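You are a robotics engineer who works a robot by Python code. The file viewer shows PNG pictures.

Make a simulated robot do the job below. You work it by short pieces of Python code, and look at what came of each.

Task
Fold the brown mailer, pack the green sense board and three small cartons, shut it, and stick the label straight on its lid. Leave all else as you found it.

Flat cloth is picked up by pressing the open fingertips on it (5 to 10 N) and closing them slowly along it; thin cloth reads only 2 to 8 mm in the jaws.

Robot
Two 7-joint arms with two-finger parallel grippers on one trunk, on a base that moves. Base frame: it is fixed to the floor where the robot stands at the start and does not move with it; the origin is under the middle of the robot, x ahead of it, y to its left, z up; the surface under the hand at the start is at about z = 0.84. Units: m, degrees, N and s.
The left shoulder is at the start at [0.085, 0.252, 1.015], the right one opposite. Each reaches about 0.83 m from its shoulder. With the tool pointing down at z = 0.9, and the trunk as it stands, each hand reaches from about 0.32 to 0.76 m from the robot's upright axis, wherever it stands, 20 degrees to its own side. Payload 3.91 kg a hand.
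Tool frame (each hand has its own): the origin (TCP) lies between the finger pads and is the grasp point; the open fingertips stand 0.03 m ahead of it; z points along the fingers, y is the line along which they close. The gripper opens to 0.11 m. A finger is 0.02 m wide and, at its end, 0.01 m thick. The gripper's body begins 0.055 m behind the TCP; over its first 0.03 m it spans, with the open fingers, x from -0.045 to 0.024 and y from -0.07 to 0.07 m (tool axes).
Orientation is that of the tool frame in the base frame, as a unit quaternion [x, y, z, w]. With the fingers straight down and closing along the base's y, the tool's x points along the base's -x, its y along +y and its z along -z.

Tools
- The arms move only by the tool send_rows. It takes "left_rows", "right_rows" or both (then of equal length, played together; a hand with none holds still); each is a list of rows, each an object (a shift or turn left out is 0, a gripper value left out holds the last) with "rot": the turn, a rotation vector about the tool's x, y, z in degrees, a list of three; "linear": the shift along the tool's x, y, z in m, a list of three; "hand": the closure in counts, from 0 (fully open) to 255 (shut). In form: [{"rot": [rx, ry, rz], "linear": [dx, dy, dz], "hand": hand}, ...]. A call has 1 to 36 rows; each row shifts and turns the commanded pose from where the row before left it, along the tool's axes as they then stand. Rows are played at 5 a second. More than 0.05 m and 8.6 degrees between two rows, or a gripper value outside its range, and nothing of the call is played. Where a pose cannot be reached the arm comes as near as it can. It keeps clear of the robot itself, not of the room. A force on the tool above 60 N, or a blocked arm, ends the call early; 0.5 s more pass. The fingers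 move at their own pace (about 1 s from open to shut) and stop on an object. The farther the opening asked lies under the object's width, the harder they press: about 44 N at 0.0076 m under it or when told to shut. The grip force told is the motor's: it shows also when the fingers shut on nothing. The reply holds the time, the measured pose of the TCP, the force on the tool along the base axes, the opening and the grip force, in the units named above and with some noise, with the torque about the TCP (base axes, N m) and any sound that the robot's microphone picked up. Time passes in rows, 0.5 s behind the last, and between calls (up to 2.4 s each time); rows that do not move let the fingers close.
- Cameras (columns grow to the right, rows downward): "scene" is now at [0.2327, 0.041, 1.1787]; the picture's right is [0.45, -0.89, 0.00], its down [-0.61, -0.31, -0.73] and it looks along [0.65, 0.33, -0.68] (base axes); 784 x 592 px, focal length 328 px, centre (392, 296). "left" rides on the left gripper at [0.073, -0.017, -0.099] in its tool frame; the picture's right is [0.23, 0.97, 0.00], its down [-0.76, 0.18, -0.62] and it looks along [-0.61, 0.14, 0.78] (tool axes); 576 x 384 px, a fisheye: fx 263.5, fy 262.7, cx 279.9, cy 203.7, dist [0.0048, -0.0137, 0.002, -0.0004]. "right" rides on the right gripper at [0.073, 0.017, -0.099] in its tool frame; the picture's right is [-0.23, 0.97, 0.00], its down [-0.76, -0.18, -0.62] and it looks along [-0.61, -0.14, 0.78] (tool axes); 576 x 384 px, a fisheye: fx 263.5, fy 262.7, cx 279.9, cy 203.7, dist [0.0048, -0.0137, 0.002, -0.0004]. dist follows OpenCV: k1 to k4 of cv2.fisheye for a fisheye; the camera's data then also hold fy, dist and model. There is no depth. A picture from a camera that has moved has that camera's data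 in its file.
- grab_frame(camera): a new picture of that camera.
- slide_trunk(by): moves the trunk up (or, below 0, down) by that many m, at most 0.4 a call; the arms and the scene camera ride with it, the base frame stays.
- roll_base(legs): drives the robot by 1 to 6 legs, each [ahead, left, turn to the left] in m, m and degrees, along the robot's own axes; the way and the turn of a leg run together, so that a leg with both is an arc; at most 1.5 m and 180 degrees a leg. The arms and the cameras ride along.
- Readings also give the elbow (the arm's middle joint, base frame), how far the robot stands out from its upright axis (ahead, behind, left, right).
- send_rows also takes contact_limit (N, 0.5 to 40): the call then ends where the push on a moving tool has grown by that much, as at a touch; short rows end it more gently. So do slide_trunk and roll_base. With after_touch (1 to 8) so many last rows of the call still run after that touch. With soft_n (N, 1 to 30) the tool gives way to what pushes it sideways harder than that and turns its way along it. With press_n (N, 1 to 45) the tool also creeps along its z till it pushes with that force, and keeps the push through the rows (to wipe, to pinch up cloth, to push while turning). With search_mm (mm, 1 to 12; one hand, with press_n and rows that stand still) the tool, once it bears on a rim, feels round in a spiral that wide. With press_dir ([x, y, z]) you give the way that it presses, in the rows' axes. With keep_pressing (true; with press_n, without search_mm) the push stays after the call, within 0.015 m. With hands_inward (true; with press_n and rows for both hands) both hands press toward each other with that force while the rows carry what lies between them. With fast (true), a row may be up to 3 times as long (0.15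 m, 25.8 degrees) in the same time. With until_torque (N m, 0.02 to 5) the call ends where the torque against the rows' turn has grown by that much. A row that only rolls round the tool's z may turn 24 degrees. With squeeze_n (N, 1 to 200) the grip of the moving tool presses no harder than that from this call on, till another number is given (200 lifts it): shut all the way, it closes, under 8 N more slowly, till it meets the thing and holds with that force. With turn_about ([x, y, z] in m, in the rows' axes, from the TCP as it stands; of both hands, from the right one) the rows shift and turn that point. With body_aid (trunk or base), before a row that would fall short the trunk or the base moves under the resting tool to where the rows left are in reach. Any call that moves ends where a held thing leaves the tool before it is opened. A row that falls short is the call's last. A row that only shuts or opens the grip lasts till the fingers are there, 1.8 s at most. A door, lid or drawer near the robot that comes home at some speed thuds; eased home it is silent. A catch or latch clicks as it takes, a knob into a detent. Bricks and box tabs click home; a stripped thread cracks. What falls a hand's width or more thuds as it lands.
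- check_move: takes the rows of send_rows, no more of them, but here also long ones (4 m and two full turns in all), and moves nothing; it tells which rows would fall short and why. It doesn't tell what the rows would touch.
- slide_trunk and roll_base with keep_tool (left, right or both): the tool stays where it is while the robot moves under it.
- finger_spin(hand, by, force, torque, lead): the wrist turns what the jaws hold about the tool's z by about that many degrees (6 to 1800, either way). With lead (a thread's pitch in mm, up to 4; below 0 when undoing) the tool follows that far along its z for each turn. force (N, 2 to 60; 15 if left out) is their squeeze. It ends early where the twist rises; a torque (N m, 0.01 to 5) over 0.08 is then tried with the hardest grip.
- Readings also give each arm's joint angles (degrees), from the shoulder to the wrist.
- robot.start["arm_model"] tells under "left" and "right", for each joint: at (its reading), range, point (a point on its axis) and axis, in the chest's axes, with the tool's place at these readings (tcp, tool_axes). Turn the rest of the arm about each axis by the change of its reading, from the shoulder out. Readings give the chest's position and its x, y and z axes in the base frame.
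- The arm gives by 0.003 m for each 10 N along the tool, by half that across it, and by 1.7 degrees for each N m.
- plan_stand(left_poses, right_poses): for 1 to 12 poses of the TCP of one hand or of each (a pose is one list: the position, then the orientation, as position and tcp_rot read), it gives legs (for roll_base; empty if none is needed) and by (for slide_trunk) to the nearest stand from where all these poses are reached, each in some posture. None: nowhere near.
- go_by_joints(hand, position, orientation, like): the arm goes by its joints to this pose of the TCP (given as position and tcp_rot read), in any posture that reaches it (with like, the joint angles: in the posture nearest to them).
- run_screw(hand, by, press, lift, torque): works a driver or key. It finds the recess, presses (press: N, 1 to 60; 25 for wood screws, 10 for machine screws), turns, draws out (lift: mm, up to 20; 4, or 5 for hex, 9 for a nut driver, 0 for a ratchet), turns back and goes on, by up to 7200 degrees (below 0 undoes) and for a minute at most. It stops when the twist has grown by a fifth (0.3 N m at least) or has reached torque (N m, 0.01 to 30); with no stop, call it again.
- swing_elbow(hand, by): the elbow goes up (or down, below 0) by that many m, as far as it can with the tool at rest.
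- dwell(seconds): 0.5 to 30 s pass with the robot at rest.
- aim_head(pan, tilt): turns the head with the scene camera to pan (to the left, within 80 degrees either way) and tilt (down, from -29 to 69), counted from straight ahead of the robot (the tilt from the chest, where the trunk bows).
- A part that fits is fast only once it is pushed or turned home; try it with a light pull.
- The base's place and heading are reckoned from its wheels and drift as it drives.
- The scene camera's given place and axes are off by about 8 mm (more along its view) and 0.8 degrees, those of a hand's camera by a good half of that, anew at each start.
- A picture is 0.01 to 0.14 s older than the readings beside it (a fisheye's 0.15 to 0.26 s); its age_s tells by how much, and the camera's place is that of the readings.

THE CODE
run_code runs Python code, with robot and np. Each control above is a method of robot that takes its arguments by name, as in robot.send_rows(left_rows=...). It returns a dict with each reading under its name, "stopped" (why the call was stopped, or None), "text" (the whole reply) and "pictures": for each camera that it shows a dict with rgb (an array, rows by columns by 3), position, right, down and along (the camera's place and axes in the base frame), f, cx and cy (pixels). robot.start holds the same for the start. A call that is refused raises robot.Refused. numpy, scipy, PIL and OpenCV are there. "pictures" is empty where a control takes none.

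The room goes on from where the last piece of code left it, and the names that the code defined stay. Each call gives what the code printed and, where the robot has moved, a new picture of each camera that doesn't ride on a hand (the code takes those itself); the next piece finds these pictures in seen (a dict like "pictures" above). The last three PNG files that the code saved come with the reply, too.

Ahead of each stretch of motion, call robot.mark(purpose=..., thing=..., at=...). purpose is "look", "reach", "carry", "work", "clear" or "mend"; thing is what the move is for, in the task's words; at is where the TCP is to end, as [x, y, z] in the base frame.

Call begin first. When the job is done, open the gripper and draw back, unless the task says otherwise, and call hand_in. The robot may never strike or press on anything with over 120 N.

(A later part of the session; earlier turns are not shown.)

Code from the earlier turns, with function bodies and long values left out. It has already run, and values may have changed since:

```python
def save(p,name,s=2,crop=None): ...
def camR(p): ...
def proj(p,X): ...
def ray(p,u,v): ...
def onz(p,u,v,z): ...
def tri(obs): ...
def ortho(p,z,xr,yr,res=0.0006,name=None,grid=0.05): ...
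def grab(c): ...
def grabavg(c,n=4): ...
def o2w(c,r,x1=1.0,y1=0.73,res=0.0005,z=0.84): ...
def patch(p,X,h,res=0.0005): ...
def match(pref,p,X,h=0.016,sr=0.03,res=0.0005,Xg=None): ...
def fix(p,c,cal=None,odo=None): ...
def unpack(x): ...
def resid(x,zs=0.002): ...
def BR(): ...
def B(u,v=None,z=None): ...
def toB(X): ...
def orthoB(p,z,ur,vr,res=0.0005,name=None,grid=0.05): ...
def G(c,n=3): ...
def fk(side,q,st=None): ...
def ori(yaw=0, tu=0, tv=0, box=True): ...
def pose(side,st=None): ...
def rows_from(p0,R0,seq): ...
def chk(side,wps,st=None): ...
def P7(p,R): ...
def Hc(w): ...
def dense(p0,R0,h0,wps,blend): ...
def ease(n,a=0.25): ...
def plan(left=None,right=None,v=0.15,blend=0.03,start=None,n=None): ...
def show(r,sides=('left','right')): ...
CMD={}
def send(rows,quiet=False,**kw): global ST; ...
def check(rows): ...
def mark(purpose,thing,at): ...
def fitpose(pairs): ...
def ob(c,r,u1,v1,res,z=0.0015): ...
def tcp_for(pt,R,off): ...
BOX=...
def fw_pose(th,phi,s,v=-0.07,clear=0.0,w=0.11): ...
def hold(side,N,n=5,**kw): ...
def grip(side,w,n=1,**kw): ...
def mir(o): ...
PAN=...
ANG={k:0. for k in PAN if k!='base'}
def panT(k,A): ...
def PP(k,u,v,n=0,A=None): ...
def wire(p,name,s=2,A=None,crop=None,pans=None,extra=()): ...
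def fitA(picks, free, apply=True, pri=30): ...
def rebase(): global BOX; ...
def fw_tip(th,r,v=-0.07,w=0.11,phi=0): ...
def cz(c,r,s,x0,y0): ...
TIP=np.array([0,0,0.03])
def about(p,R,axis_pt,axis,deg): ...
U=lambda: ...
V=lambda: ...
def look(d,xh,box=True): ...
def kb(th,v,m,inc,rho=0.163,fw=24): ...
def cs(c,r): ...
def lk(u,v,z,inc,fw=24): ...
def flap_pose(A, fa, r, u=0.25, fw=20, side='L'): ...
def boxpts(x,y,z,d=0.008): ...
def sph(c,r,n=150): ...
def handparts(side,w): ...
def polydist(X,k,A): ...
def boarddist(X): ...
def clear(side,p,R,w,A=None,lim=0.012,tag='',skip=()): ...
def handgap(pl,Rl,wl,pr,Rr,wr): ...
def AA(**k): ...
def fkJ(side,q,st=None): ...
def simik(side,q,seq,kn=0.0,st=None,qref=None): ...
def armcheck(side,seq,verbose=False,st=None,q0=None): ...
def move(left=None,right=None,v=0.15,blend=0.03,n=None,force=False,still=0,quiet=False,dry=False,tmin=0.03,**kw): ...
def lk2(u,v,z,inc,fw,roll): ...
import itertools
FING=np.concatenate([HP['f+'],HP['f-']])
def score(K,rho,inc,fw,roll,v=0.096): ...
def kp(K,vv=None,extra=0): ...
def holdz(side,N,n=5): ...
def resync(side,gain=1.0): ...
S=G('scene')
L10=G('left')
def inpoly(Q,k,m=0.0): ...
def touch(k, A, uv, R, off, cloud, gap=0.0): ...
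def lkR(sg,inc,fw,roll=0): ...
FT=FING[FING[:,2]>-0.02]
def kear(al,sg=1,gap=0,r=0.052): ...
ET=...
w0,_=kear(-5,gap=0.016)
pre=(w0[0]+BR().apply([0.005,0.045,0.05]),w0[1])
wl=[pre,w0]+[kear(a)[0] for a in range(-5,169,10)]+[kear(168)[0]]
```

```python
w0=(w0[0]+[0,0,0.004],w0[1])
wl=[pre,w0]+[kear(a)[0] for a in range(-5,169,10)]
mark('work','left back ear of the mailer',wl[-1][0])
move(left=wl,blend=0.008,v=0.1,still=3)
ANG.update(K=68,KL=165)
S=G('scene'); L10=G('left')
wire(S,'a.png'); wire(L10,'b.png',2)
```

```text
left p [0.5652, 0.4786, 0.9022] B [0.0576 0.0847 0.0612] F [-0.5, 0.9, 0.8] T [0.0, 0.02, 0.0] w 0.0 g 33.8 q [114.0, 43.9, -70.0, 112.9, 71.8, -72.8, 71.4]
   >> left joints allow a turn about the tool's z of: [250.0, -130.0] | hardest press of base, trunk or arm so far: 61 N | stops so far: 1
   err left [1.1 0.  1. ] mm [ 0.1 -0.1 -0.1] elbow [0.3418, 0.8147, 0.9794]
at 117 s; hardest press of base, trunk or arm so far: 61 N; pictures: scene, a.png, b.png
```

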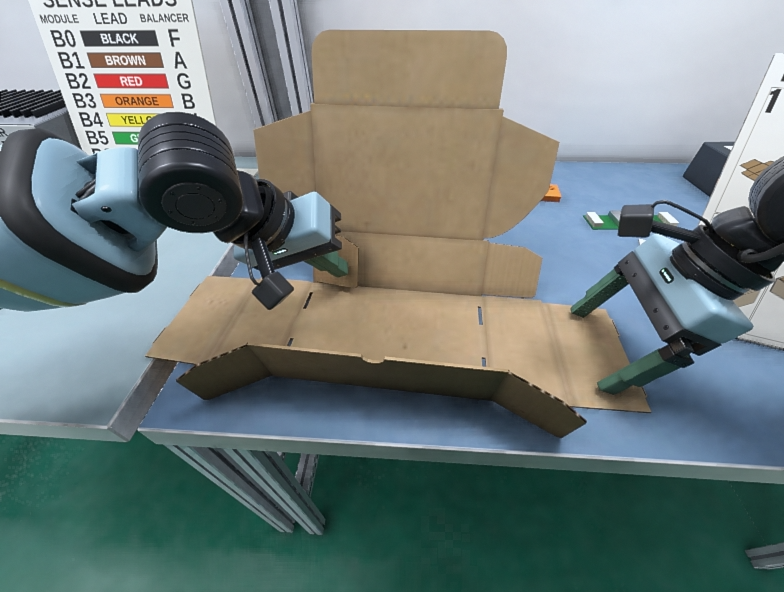

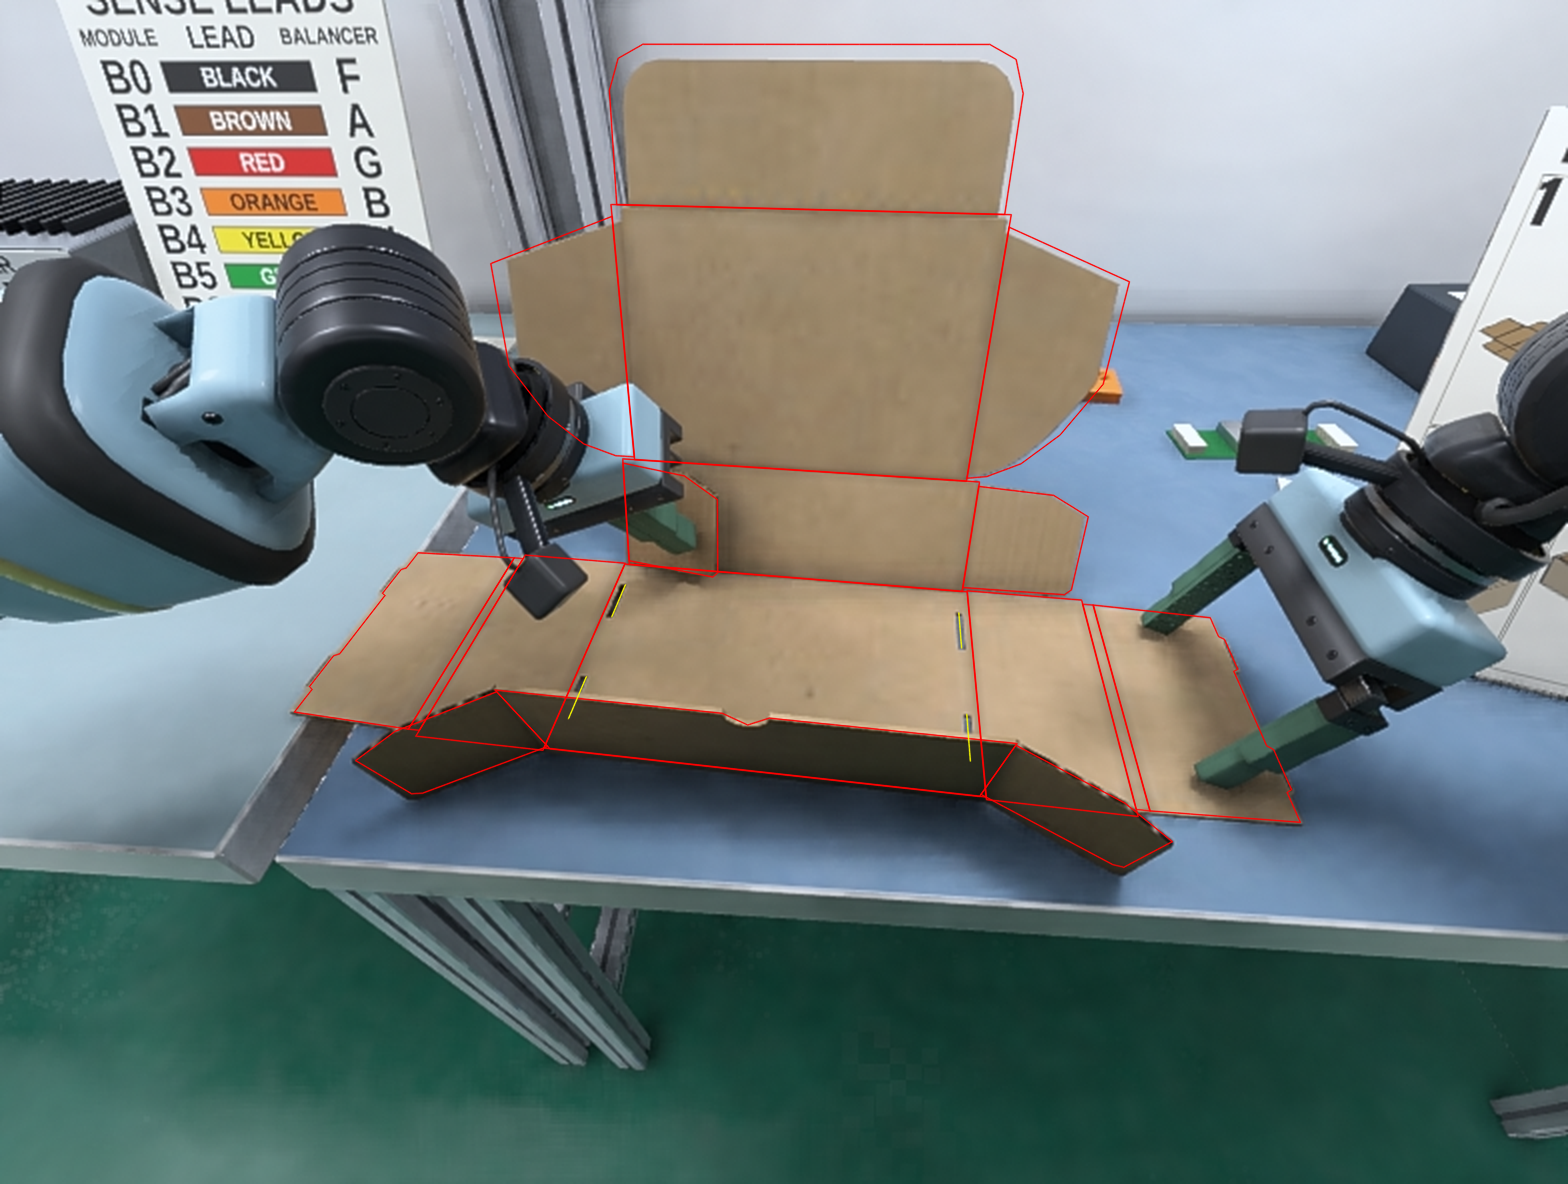

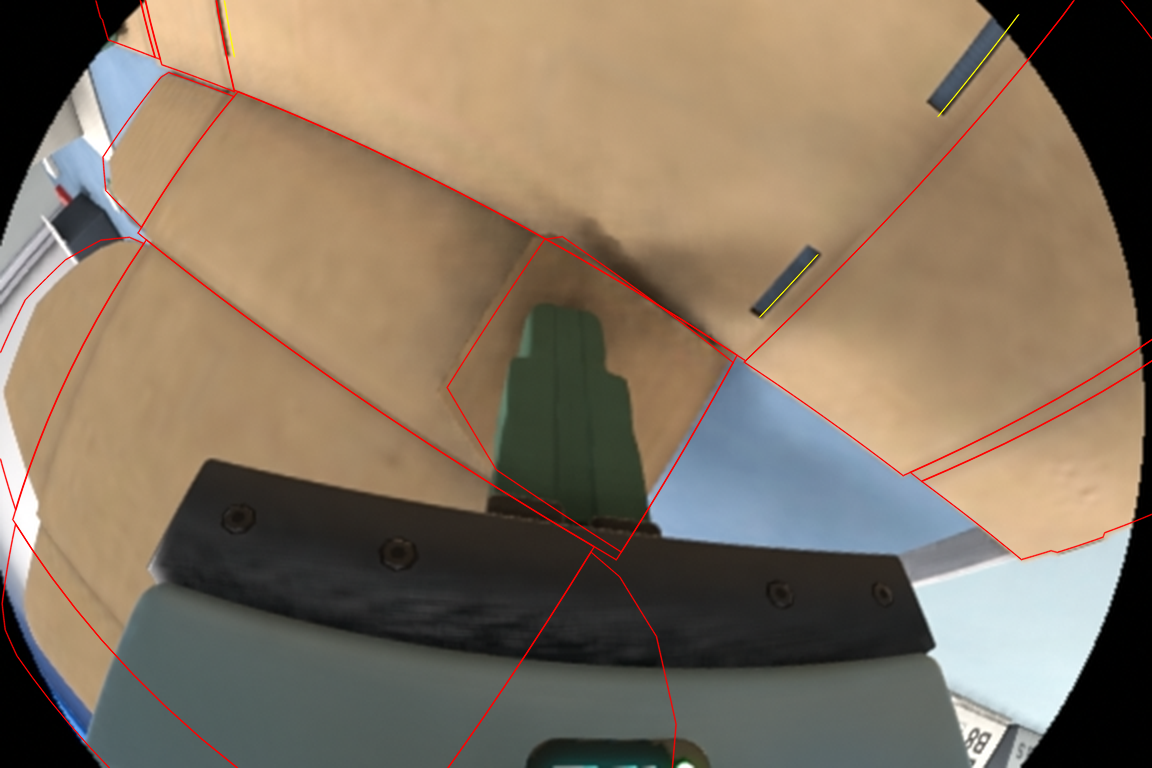

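```python
def tp(u,v,z,R,h=None): return (tcp_for(B(u,v,z),R,TIP),R,h)
wl=[tp(0.035,0.098,0.062,lkR(1,55,46)),tp(0.0,0.135,0.115,lkR(1,62,40)),tp(-0.06,0.19,0.115,ori(-45,5,-20))]
mark('reach','left front ear of the mailer',wl[-1][0])
move(left=wl,v=0.14,blend=0.02,still=1)
ANG.update(K=73,KL=85)
S=G('scene'); L10=G('left')
wire(S,'a.png'); wire(L10,'b.png',2)
```

```text
left p [0.4512, 0.5977, 0.9848] B [-0.0603  0.2     0.1438] F [0.6, 0.6, 0.5] T [-0.02, 0.0, 0.01] w 0.0 g 34.1 q [121.0, 60.5, -58.1, 116.9, 108.8, -96.9, 13.6]
   >> left joints allow a turn about the tool's z of: [190.0, -160.0] | hardest press of base, trunk or arm so far: 61 N | stops so far: 1
   err left [ 2.3 -0.3  0.7] mm [ 0.2 -0.   0.2] elbow [0.2653, 0.8803, 1.0202]
at 120 s; hardest press of base, trunk or arm so far: 61 N; pictures: scene, a.png, b.png
```

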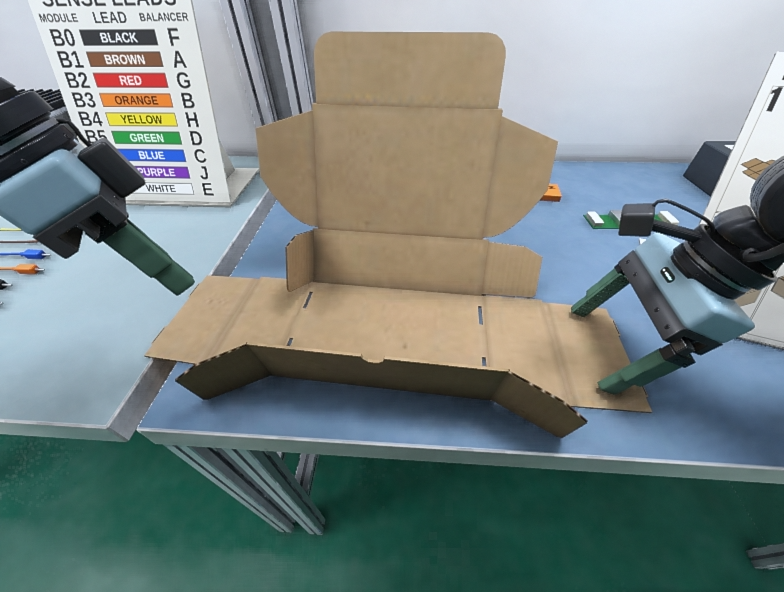

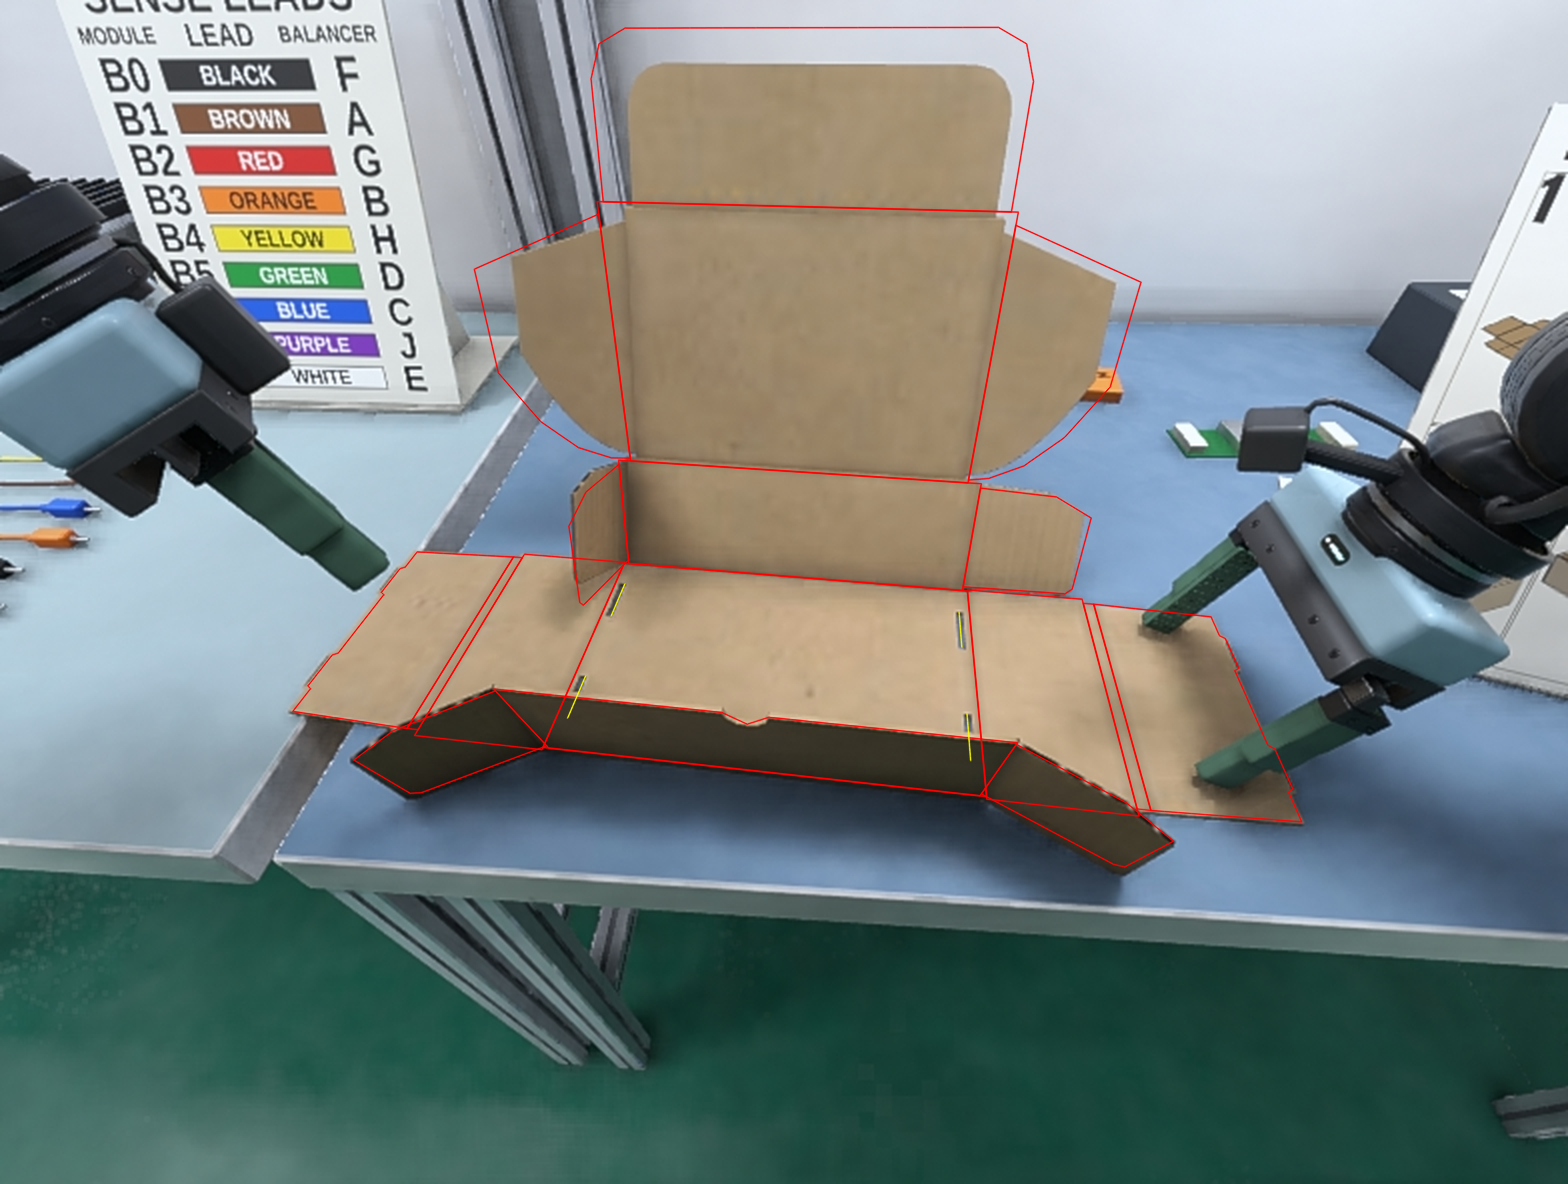

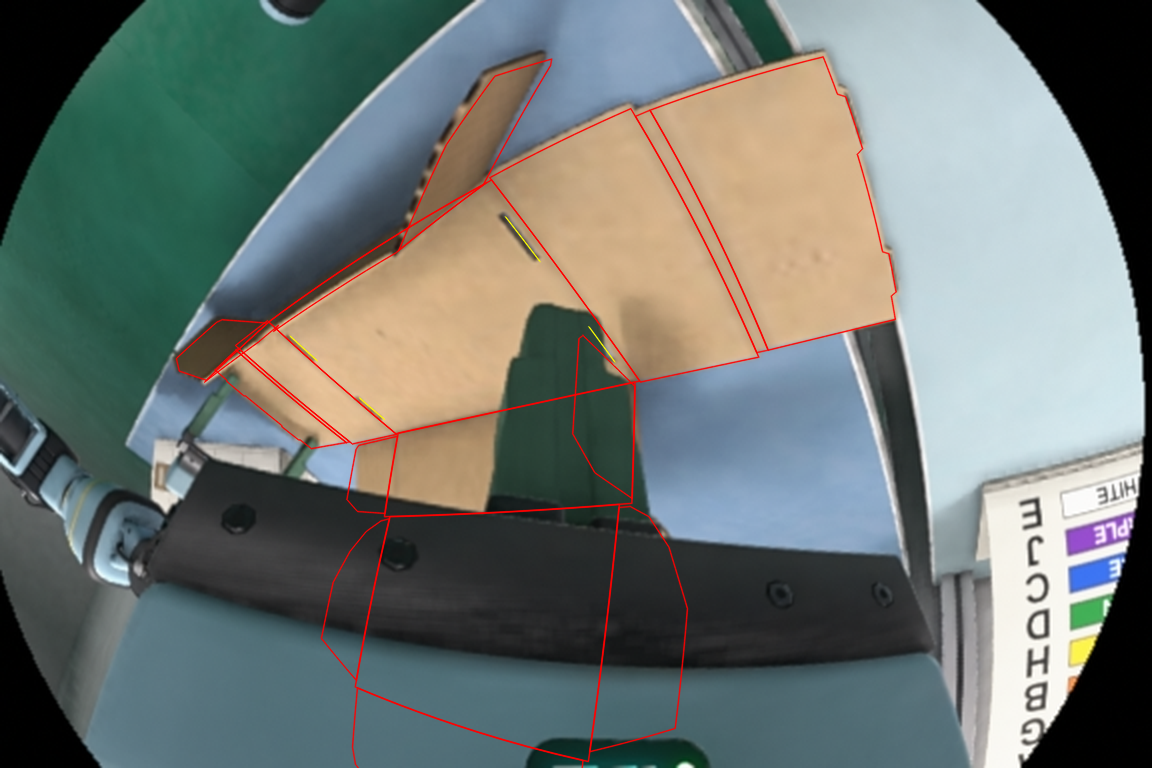

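```python
fitA([(S,'KL',0.140,0.196,571,494),(S,'KL',0.084,0.195,577,583),(S,'KR',0.140,-0.196,1083,514),(S,'DL',0.280,0.184,512,257),(S,'DR',0.280,-0.184,1115,283),(S,'lid',0.311,0.1135,624,206),(S,'lid',0.311,-0.1135,1004,216),(S,'T',0.385,0.09,660,64),(S,'T',0.385,-0.09,980,66),(S,'K',0.158,-0.122,976,481),(S,'K',0.158,0.122,626,458),(L10,'FL',-0.139,0.196,482,71),(L10,'FL',-0.084,0.195,544,52),(L10,'IL',-0.073,0.287,824,51),(L10,'IL',0.073,0.287,894,318),(S,'IR',-0.073,-0.287,1301,822),(S,'F',-0.157,0.122,492,690),(S,'F',-0.157,-0.122,1017,742),(S,'FL',-0.139,0.196,352,760),(S,'FR',-0.139,-0.196,1174,843)],['K','lid','KL','KR','DL','DR','T','F','FL','FR','du','dv','rz'])
```

```text
{'K': 60.8, 'lid': 7.9, 'KL': 84.0, 'KR': -3.9, 'DL': 45.4, 'DR': -3.2, 'T': -7.4, 'F': 80.4, 'FL': -31.5, 'FR': -24.5, 'du': -1.7, 'dv': 0.2, 'rz': -0.0} res px [0.6 0.5 0.9 0.2 0.5 1.2 1.1 0.2 0.4 1.  0.8 1.5 0.9 1.4 0.7 1.5 0.9 0.1 2.7 0.4]
at 120 s; hardest press of base, trunk or arm so far: 61 N; pictures: none, as the robot has not moved
```

```python
ANG.update(K=63,lid=5,T=-5,DR=0); rebase()
FE=np.array([(-31,14,-14,80),(0,12,-14,88),(45,6,-14,89),(90,0,-12,84),(130,-3,-6,80),(168,-4,0,78)])
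def fear(al,sg=1,gap=0,r=0.052,F=None,yaw=None):
    tu,tv,Fa=[np.interp(al,FE[:,0],FE[:,i]) for i in range(1,4)]
    k='FL' if sg>0 else 'FR'; A=AA(F=F or Fa,**{k:al})
    yw=np.interp(al,[-31,120],[-60,-90]) if yaw is None else yaw
    return touch(k,A,(-0.106,sg*(0.122+r)),ori(yw,tu,sg*tv),TIP,FING,gap),A
for al in(-31,0,20,45,70,90,110,130,150,168):
    w,A=fear(al); clear('left',*w,0,A,tag=(al,toB(w[0]+w[1].apply(TIP)).round(3)),lim=0.012)
w0,_=fear(-31,gap=0.012); clear('left',*w0,0)
pre=(w0[0]+BR().apply([-0.008,0.012,0.08]),w0[1]); clear('left',*pre,0)
wl=[pre,w0]+[fear(a)[0] for a in range(-31,170,10)]
move(left=wl,dry=True,blend=0.01,v=0.1)
```

```text
BOX [0.5031 0.3961 0.841 ] -1.9190686702068067
(-31, array([-0.126,  0.157,  0.021])) left f+/FL 1
(0, array([-0.094,  0.174,  0.028])) left f+/FL 1, f-/FL 10
(20, array([-0.075,  0.176,  0.029])) left f+/FL 1, f-/FL 9
(45, array([-0.052,  0.169,  0.029])) left f+/FL 1, f-/FL 6
(70, array([-0.036,  0.151,  0.031])) left f+/FL 1, f-/FL 3
(90, array([-0.03 ,  0.134,  0.034])) left f+/FL 2, f-/FL 1
(110, array([-0.029,  0.117,  0.036])) left f+/FL 5, f-/FL 1
(130, array([-0.035,  0.1  ,  0.037])) left f+/FL 7, f-/FL 1
(150, array([-0.046,  0.084,  0.035])) left f+/FL 9, f-/FL 1
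(168, array([-0.062,  0.074,  0.033])) left f+/FL 10, f-/FL 1
 left clear
 left clear
  arm left table 0.135 board 0.430 q [ 161.   29. -119.  113.  120.  -72.  -22.] elbow [0.337 0.74  1.183] maxerr 0.0152
  hand-board 0.396
26 rows; left hand would fall short: row 9, 10, 11 (row 9: joint 4 at its end (1 is at the shoulder); short by 0.007 m and 0.0 degrees; another posture of the arm reaches the last pose; with body_aid the robot looks for a place from which the rows are in reach)
at 120 s; hardest press of base, trunk or arm so far: 61 N; pictures: scene
```

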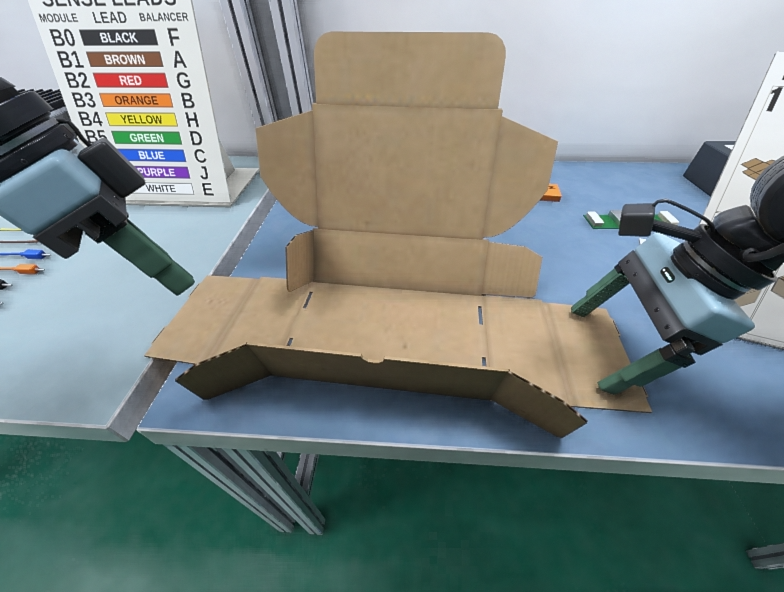

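```python
FE=np.array([(-31,3,-18,82),(0,7,-18,89),(45,5,-16,89),(90,0,-12,84),(130,-3,-6,80),(168,-4,0,78)])
w0,_=fear(-31,gap=0.010); clear('left',*w0,0)
pre=(w0[0]+BR().apply([-0.004,0.02,0.08]),w0[1]); clear('left',*pre,0)
wl=[pre,w0]+[fear(a)[0] for a in range(-31,170,10)]
move(left=wl,dry=True,blend=0.008,v=0.1)
mark('work','left front ear of the mailer',wl[-1][0])
move(left=wl,blend=0.008,v=0.1,still=3)
ANG.update(F=78,FL=168)
S=G('scene'); L10=G('left')
wire(S,'a.png',crop=(80,150,700,450)); wire(L10,'b.png',2)
```

```text
left f+/FL 8
 left clear
  arm left table 0.090 board 0.430 q [ 121.   32.  -72.  113.   97. -107.  -10.] elbow [0.379 0.756 1.006] maxerr 0.0001
  hand-board 0.396
26 rows; every row is in reach
left p [0.4443, 0.471, 0.9028] B [-0.0613  0.0729  0.0618] F [0.7, 0.8, 0.3] T [0.03, 0.01, -0.02] w 0.0 g 34.2 q [126.4, 33.9, -79.7, 113.4, 99.8, -100.6, -11.3]
   >> left joints allow a turn about the tool's z of: [160.0, -200.0] | hardest press of base, trunk or arm so far: 61 N | stops so far: 1
   err left [-0.7 -0.4 -0.6] mm [ 0.  -0.4  0.1] elbow [0.3748, 0.7609, 1.0409]
at 126 s; hardest press of base, trunk or arm so far: 61 N; pictures: scene, a.png, b.png
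```

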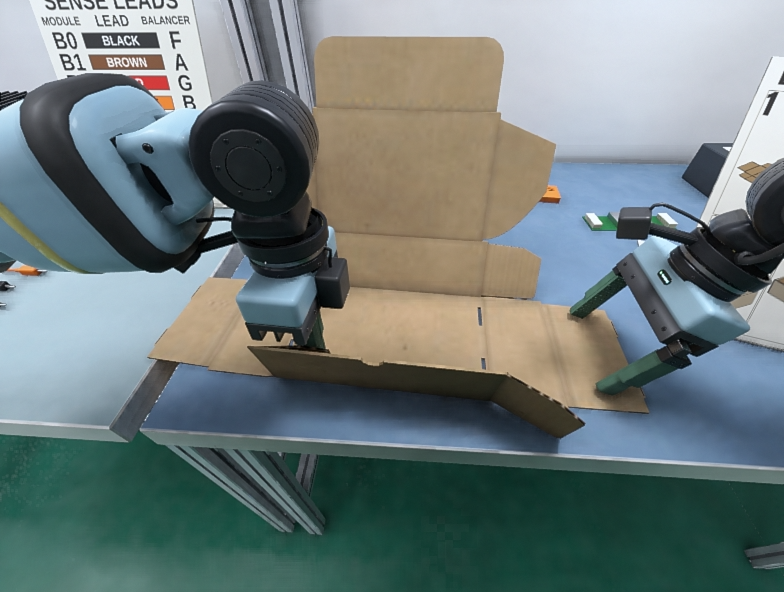

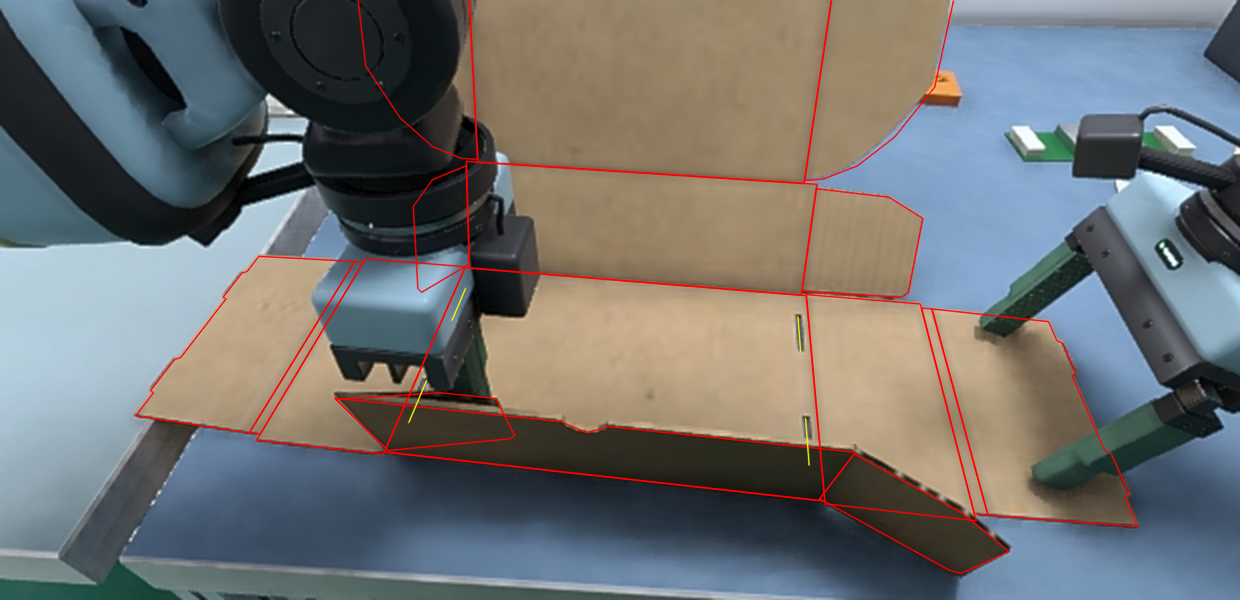

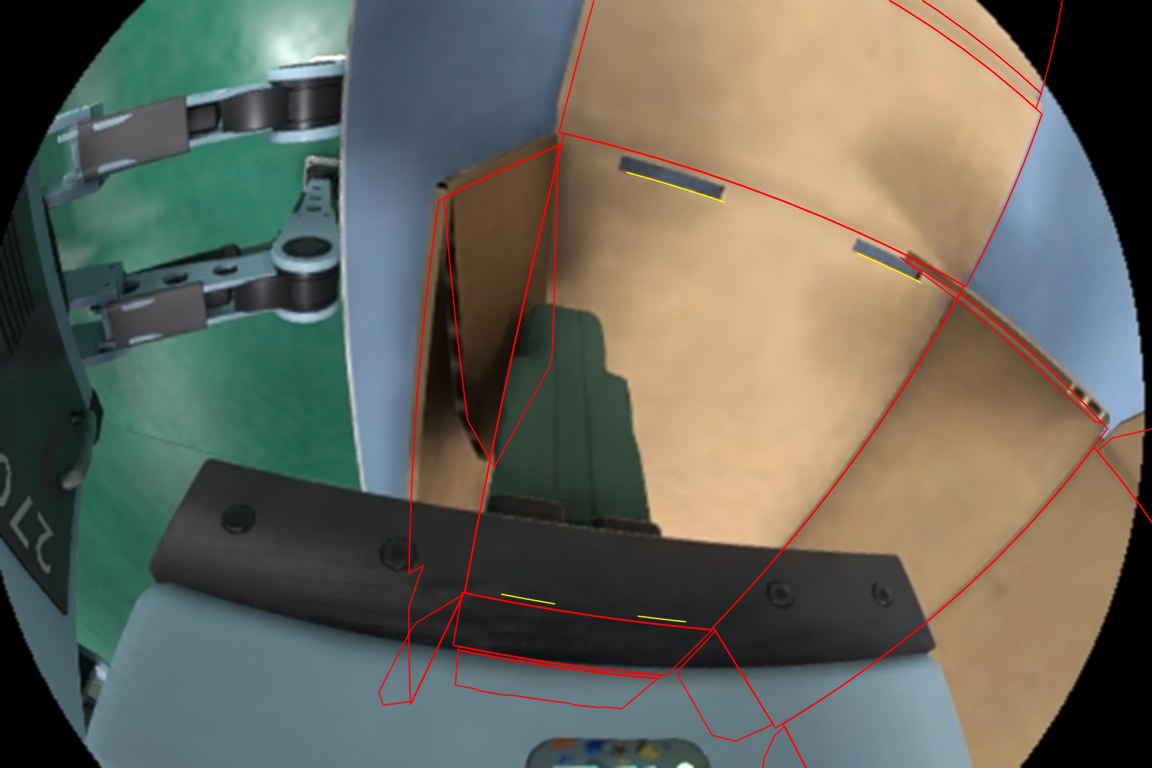

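```python
_hp=handparts
def handparts(side,w):
    d=_hp(side,w); d['body']=np.concatenate([d['body'],boxpts((-.062,-.03),(-.03,.03),(-.14,-.09),0.012)]); return d
R90=ori(-90)
wl=[tp(-0.042,0.092,0.058,R90,255),tp(-0.034,0.108,0.098,R90,255),tp(-0.087,0.042,0.10,R90,Hc(0.045)),tp(-0.083,0.04,0.055,R90),tp(-0.0792,0.04,0.03,R90,Hc(0.03))]
mark('reach','front wall of the brown mailer',wl[-1][0])
move(left=wl,v=0.12,blend=0.015)
grip('left',0,squeeze_n=40)
ANG.update(F=90,FL=86)
S=G('scene'); L10=G('left')
wire(S,'a.png',crop=(80,0,700,450)); wire(L10,'b.png',2)
```

```text
left p [0.427, 0.4397, 0.8997] B [-0.0775  0.0411  0.0587] F [-0.3, 0.6, 0.0] T [0.0, 0.01, 0.0] w 0.0328 g 0.1 q [131.9, 29.9, -84.6, 116.9, 99.7, -95.4, -4.4]
   >> left joints allow a turn about the tool's z of: [160.0, -180.0] | hardest press of base, trunk or arm so far: 61 N | stops so far: 1
   err left [ 1.7  1.1 -1.3] mm [ 0.2 -0.   0.1] elbow [0.3843, 0.7418, 1.0563]
left p [0.4269, 0.4392, 0.9001] B [-0.0776  0.0406  0.0591] F [0.0, -1.5, 0.1] T [0.0, 0.06, 0.01] w 0.0025 g 44.0 q [132.0, 29.9, -84.6, 116.9, 99.7, -95.4, -4.4]
   >> left joints allow a turn about the tool's z of: [160.0, -180.0] | hardest press of base, trunk or arm so far: 61 N | stops so far: 1
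at 130 s; hardest press of base, trunk or arm so far: 61 N; pictures: scene, a.png, b.png
```

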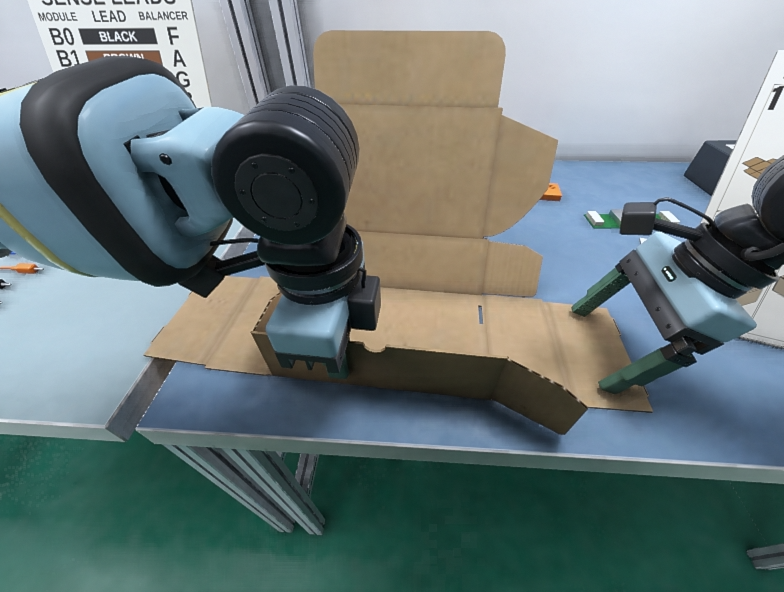

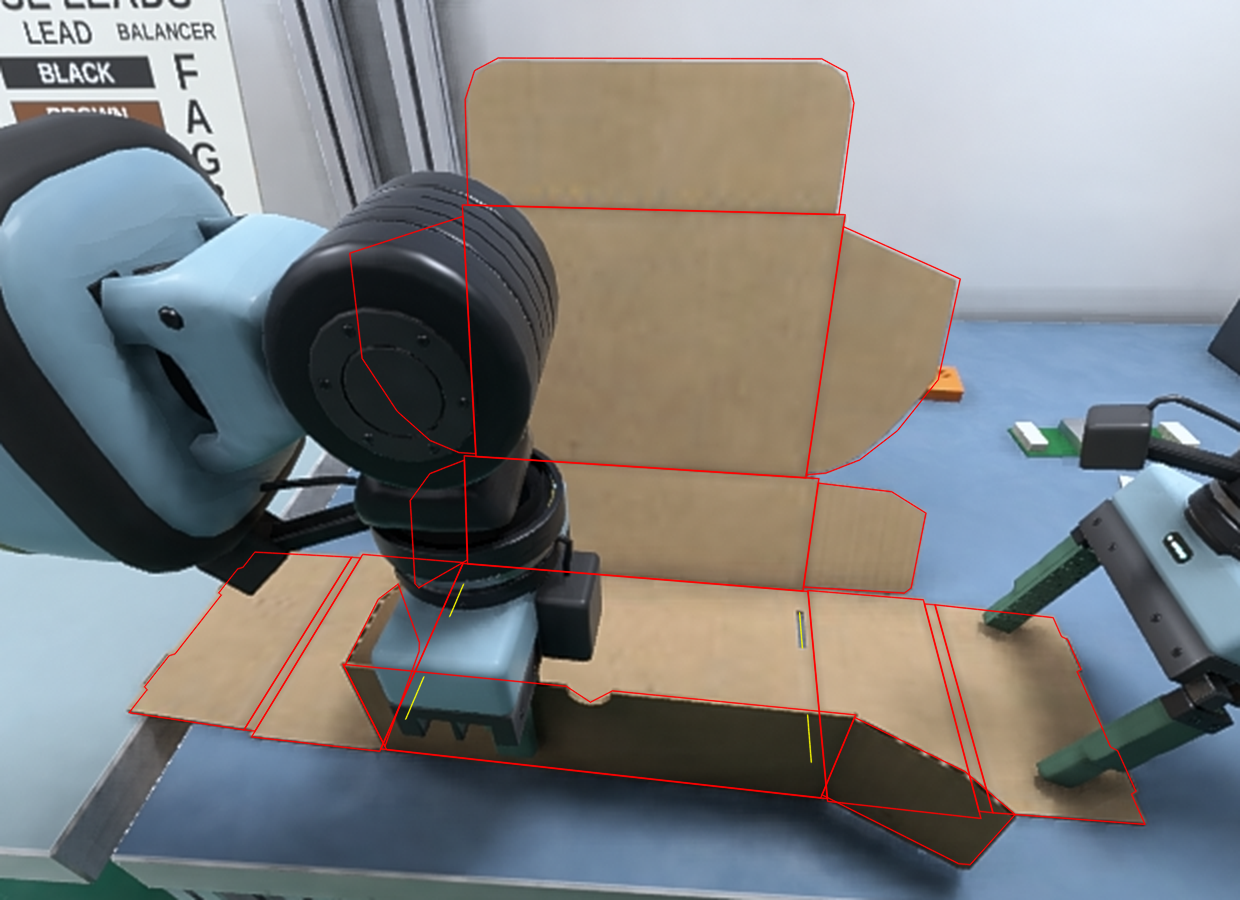

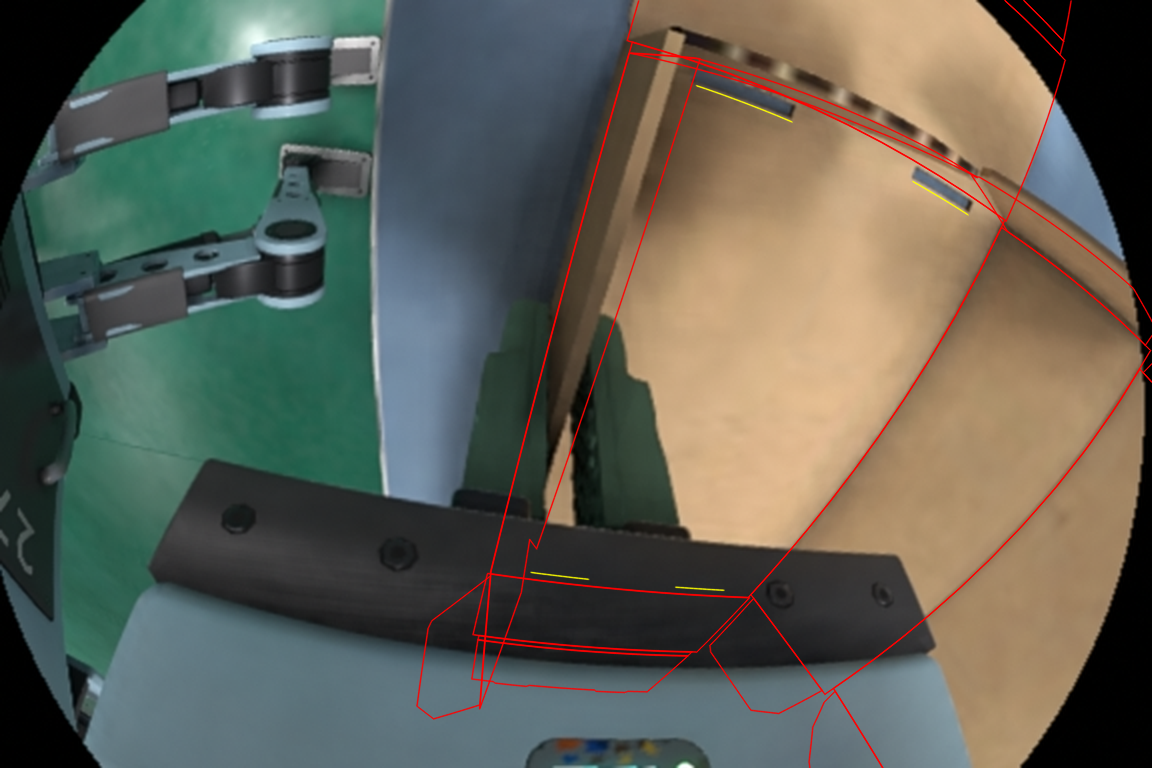

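```python
ANG.update(FL=86,K=63,F=90,FR=-22)
ET=np.array([(-5,24,44,66,0.102),(20,24,44,80,0.104),(45,26,44,84,0.105),(70,30,44,80,0.106),(90,34,45,76,0.107),(130,44,50,68,0.108),(168,52,55,62,0.108)])
LP=pose('left')
for al in(-5,20,45,70,90,130,168):
    w,A=kear(al,-1); clear('right',*w,0,A,tag=(al,toB(w[0]+w[1].apply(TIP)).round(3),handgap(*LP,0.003,*w,0)),lim=0.012)
w0,_=kear(-5,-1,gap=0.012); w0=(w0[0]+[0,0,0.005],w0[1]); clear('right',*w0,0)
pre=(w0[0]+BR().apply([-0.01,-0.06,0.02]),w0[1],255); clear('right',*pre[:2],0)
up=(CMD['right'][0]+[0,0,0.035],CMD['right'][1]); 
wr=[up,pre,w0]+[kear(a,-1)[0] for a in range(-5,169,10)]
move(right=wr,dry=True,blend=0.01,v=0.11)
def fearR(al,gap=0,r=0.052):
    tu=np.interp(al,[-25,45,100,168],[6,4,0,-2]); tv=np.interp(al,[-25,90,168],[20,25,32]); A=AA(F=90,FR=al)
    return touch('FR',A,(-0.108,-(0.122+r)),ori(0,tu,tv),TIP,FING,gap),A
for al in(-22,0,45,90,130,168):
    w,A=fearR(al); clear('right',*w,0,A,tag=(al,toB(w[0]+w[1].apply(TIP)).round(3),handgap(*LP,0.003,*w,0)),lim=0.012)
```

```text
(-5, array([ 0.131, -0.17 ,  0.003]), (np.float64(0.189), 'body/body')) right f+/table 1, f+/KR 1, f-/table -6, f-/KR 7, body/table 9, body/BOARD 36, body/DR 7, wrist/BOARD 29
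(20, array([ 0.086, -0.179,  0.025]), (np.float64(0.18), 'body/body')) right f+/KR 1, f-/KR 9, body/BOARD 33, body/DR 8
(45, array([ 0.055, -0.169,  0.03 ]), (np.float64(0.157), 'body/body')) right f+/KR 1, f-/KR 7
(70, array([ 0.04 , -0.153,  0.035]), (np.float64(0.132), 'body/body')) right f+/KR 1, f-/KR 8
(90, array([ 0.035, -0.133,  0.041]), (np.float64(0.106), 'body/body')) right f+/KR 1, f-/KR 9
(130, array([ 0.048, -0.095,  0.045]), (np.float64(0.061), 'body/body')) right f+/KR 1, f-/KR 6
(168, array([ 0.077, -0.072,  0.035]), (np.float64(0.039), 'body/body')) right f+/K 11, f+/KR 1, f-/K 9, f-/KR 1
 right f+/table 1, f+/KR 4, f-/table -6, body/table 9, body/BOARD 39, body/DR 4, wrist/BOARD 22
 right body/BOARD 0, wrist/BOARD 12
  arm right table 0.071 board 0.015 q [ 127.   32.  -85.  110. -111.   69.  -90.] elbow [ 0.384 -0.051  1.029] maxerr 0.0001
  hand-board 0.000
42 rows; every row is in reach
(-22, array([-0.114, -0.164,  0.03 ]), (np.float64(0.107), 'body/body')) right f+/FR 7, f-/FR 1
(0, array([-0.09 , -0.174,  0.03 ]), (np.float64(0.118), 'body/body')) right f+/FR 1, f-/FR 1
(45, array([-0.052, -0.169,  0.031]), (np.float64(0.117), 'body/body')) right f+/FR 1, f-/FR 7
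(90, array([-0.027, -0.132,  0.031]), (np.float64(0.084), 'body/body')) right f+/FR 1, f-/FR 10
(130, array([-0.03 , -0.099,  0.031]), (np.float64(0.058), 'body/body')) right f+/FR 1, f-/FR 8
(168, array([-0.056, -0.074,  0.031]), (np.float64(0.039), 'body/body')) right f+/FR 1, f-/FR 3
at 130 s; hardest press of base, trunk or arm so far: 61 N; pictures: scene
```

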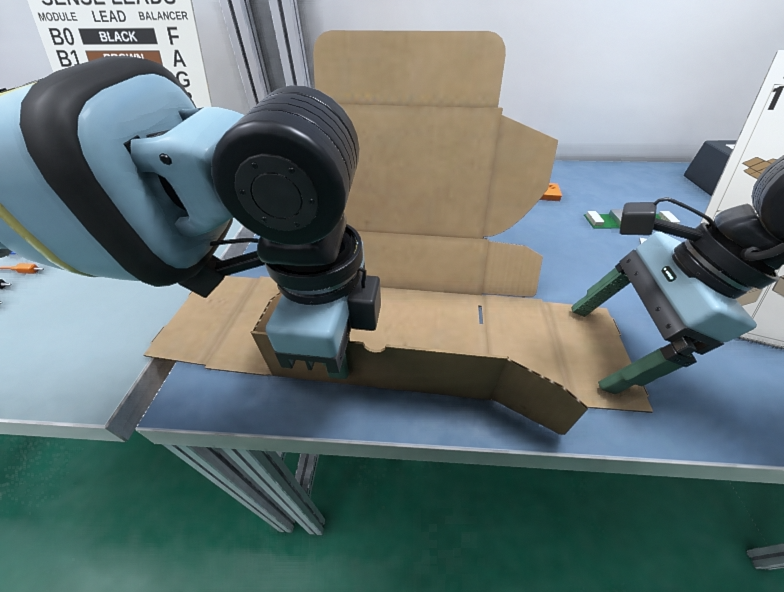

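```python
resync('left')
relL=(toB(CMD['left'][0]),BR().inv()*CMD['left'][1])
BOX_old=dict(BOX); BOX=dict(c=np.array([0.492,0.448,0.841]),yaw=np.radians(-2))
newL=(B(relL[0]),BR()*relL[1])
ET=np.array([(-5,26,46,66,0.120),(20,26,46,80,0.110),(45,26,45,84,0.106),(70,30,44,80,0.106),(90,34,45,76,0.107),(130,44,50,68,0.108),(168,52,55,62,0.108)])
w0,A=kear(-5,-1,gap=0.008,r=0.056); clear('right',*w0,0,tag=toB(w0[0]+w0[1].apply(TIP)))
pre=(w0[0]-w0[1].apply([0,0,0.06]),w0[1],255); clear('right',*pre[:2],0)
for al in(-5,10,20,45): w,A=kear(al,-1); clear('right',*w,0,A,tag=al)
p,R=pose('right')
wr=[(CMD['right'][0]+[0,0.004,0.05],R),pre]
move(right=wr+[w0]+[kear(a,-1)[0] for a in range(5,169,10)],dry=True,blend=0.01,v=0.11)
```

```text
[ 0.1401 -0.174   0.0187] right f+/KR 5, f-/table 10, f-/KR 8, body/DR 2
 right clear
-5 right f+/KR 0, f-/KR 2, body/DR 1
10 right f+/KR 1, f-/KR 6, body/DR 3
20 right f+/KR 1, f-/KR 8, body/DR 3
45 right f+/KR 1, f-/KR 7
  arm right table 0.087 board 0.063 q [ 128.   24.  -86.  108. -113.   70.  -84.] elbow [ 0.402 -0.006  1.034] maxerr 0.0001
  hand-board 0.043
42 rows; every row is in reach
at 130 s; hardest press of base, trunk or arm so far: 61 N; pictures: scene
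```

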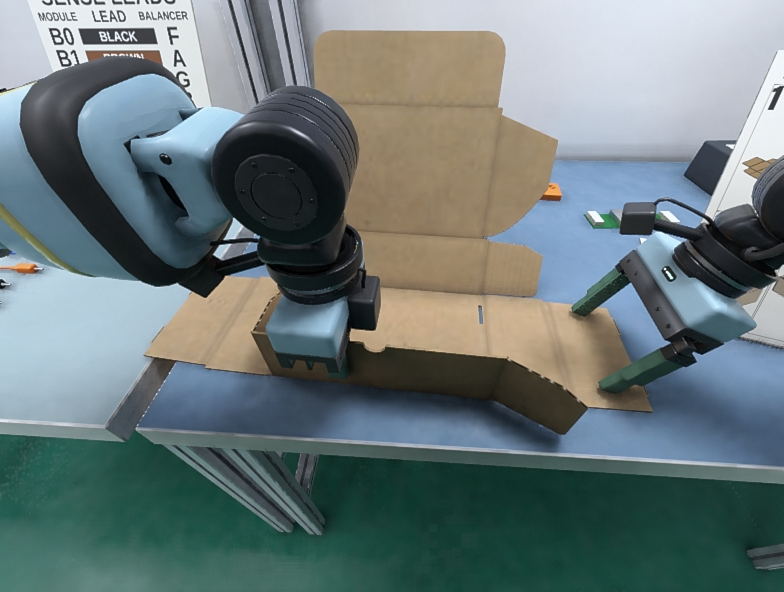

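```python
HPR=handparts('right',0); BODYR=np.concatenate([HPR['body'][::2],HPR['cam'],HPR['wrist'][::2]])
def sc(al,K,uu,r,inc,fw,roll):
    A=AA(K=K,KR=al); p,R=touch('KR',A,(uu,-(0.122+r)),lkR(-1,inc,fw,roll),TIP,FT,0.003)
    X=p+R.apply(BODYR); d=min(polydist(X,k,A) for k in('DR','lid','KR')); z=min(X[:,2].min(),(p+R.apply(FING))[:,2].min()+0.004)-0.841
    return min(d,z-0.004,boarddist(X)-0.025),d,z,boarddist(X)
for al,K in((-4,63),(10,78),(30,84)):
    res=[(sc(al,K,*c),c) for c in itertools.product((0.11,0.12),(0.056,),(28,36,44),(16,26,36),(0,30,60))]
    res.sort(key=lambda x:-x[0][0])
    for s,c in res[:4]: print(al,c,np.round(s,3))
```

```text
-4 (0.12, 0.056, 36, 16, 0) [0.01  0.02  0.014 0.037]
-4 (0.12, 0.056, 44, 16, 60) [0.01  0.027 0.014 0.056]
-4 (0.12, 0.056, 44, 16, 30) [0.009 0.009 0.017 0.061]
-4 (0.12, 0.056, 44, 26, 30) [0.009 0.009 0.015 0.076]
10 (0.12, 0.056, 44, 16, 60) [0.028 0.031 0.032 0.08 ]
10 (0.12, 0.056, 44, 26, 60) [0.027 0.032 0.031 0.091]
10 (0.12, 0.056, 44, 36, 60) [0.025 0.035 0.029 0.1  ]
10 (0.12, 0.056, 36, 16, 0) [0.025 0.025 0.033 0.064]
30 (0.12, 0.056, 44, 36, 60) [0.029 0.029 0.037 0.124]
30 (0.12, 0.056, 36, 36, 30) [0.028 0.035 0.032 0.117]
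30 (0.12, 0.056, 36, 36, 0) [0.027 0.027 0.036 0.1  ]
30 (0.12, 0.056, 36, 26, 0) [0.026 0.026 0.037 0.086]
at 130 s; hardest press of base, trunk or arm so far: 61 N; pictures: none, as the robot has not moved
```

```python
ET=np.array([(-5,19,38,64,0.121),(10,22,38,78,0.118),(30,28,38,84,0.113),(70,32,42,80,0.108),(90,35,45,76,0.107),(130,44,50,68,0.108),(168,52,55,62,0.108)])
w0,A=kear(-5,-1,gap=0.004,r=0.056); clear('right',*w0,0,tag=toB(w0[0]+w0[1].apply(TIP)))
pre=(w0[0]-w0[1].apply([0,0,0.045])+[-0.01,0,0.012],w0[1],255); clear('right',*pre[:2],0)
p,R=pose('right'); pl,Rl=CMD['left']
mark('carry','brown mailer',newL[0])
move(right=[(p+[0,0.004,0.03],R)],n=3,quiet=True)
move(right=[(pre[0]+[-0.03,0.0,0.02],ori(-30,12,42),200),pre],left=[(pl+[0,0.004,0.002],Rl),(newL[0]+[0,-0.004,0.002],newL[1]),newL],v=0.14,blend=0.02)
hold('left',10,4)
S=G('scene'); R10=G('right')
wire(S,'a.png',crop=(80,0,700,450)); wire(R10,'b.png',2)
```

```text
[ 0.1349 -0.1746  0.0205] right f+/KR 4, f-/table 11, f-/KR 10
 right clear
left p [0.4148, 0.4894, 0.8998] B [-0.0786  0.0387  0.0588] F [-0.9, -2.2, 2.2] T [0.02, -0.01, -0.09] w 0.0027 g 44.1 q [131.3, 39.4, -83.2, 123.3, 100.2, -96.5, -7.5]
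right p [0.5894, 0.214, 0.9165] B [ 0.1055 -0.2305  0.0755] F [0.1, 0.0, -0.4] T [-0.02, 0.03, 0.0] w 0.0 g 33.8 q [113.2, 50.1, -71.3, 102.1, -77.2, 52.1, -125.0]
   >> left joints allow a turn about the tool's z of: [160.0, -180.0] | right joints allow a turn about the tool's z of: [350.0, -40.0] | hardest press of base, trunk or arm so far: 61 N | stops so far: 1
   err left [-1.  -1.9 -0.3] mm [ 0.   0.  -0.3] elbow [0.3574, 0.7896, 1.0528]
   err right [-0.2  0.3 -3.1] mm [-0.1 -0.2 -0.3] elbow [0.3205, -0.1363, 0.9764]
left p [0.4146, 0.4894, 0.8998] B [-0.0788  0.0387  0.0588] F [-0.3, -2.2, 8.9] T [0.03, -0.01, -0.16] w 0.0027 g 44.2 q [131.3, 39.4, -83.2, 123.4, 100.0, -96.5, -7.5]
   >> left joints allow a turn about the tool's z of: [160.0, -180.0] | hardest press of base, trunk or arm so far: 61 N | stops so far: 1
at 136 s; hardest press of base, trunk or arm so far: 61 N; pictures: scene, a.png, b.png
```

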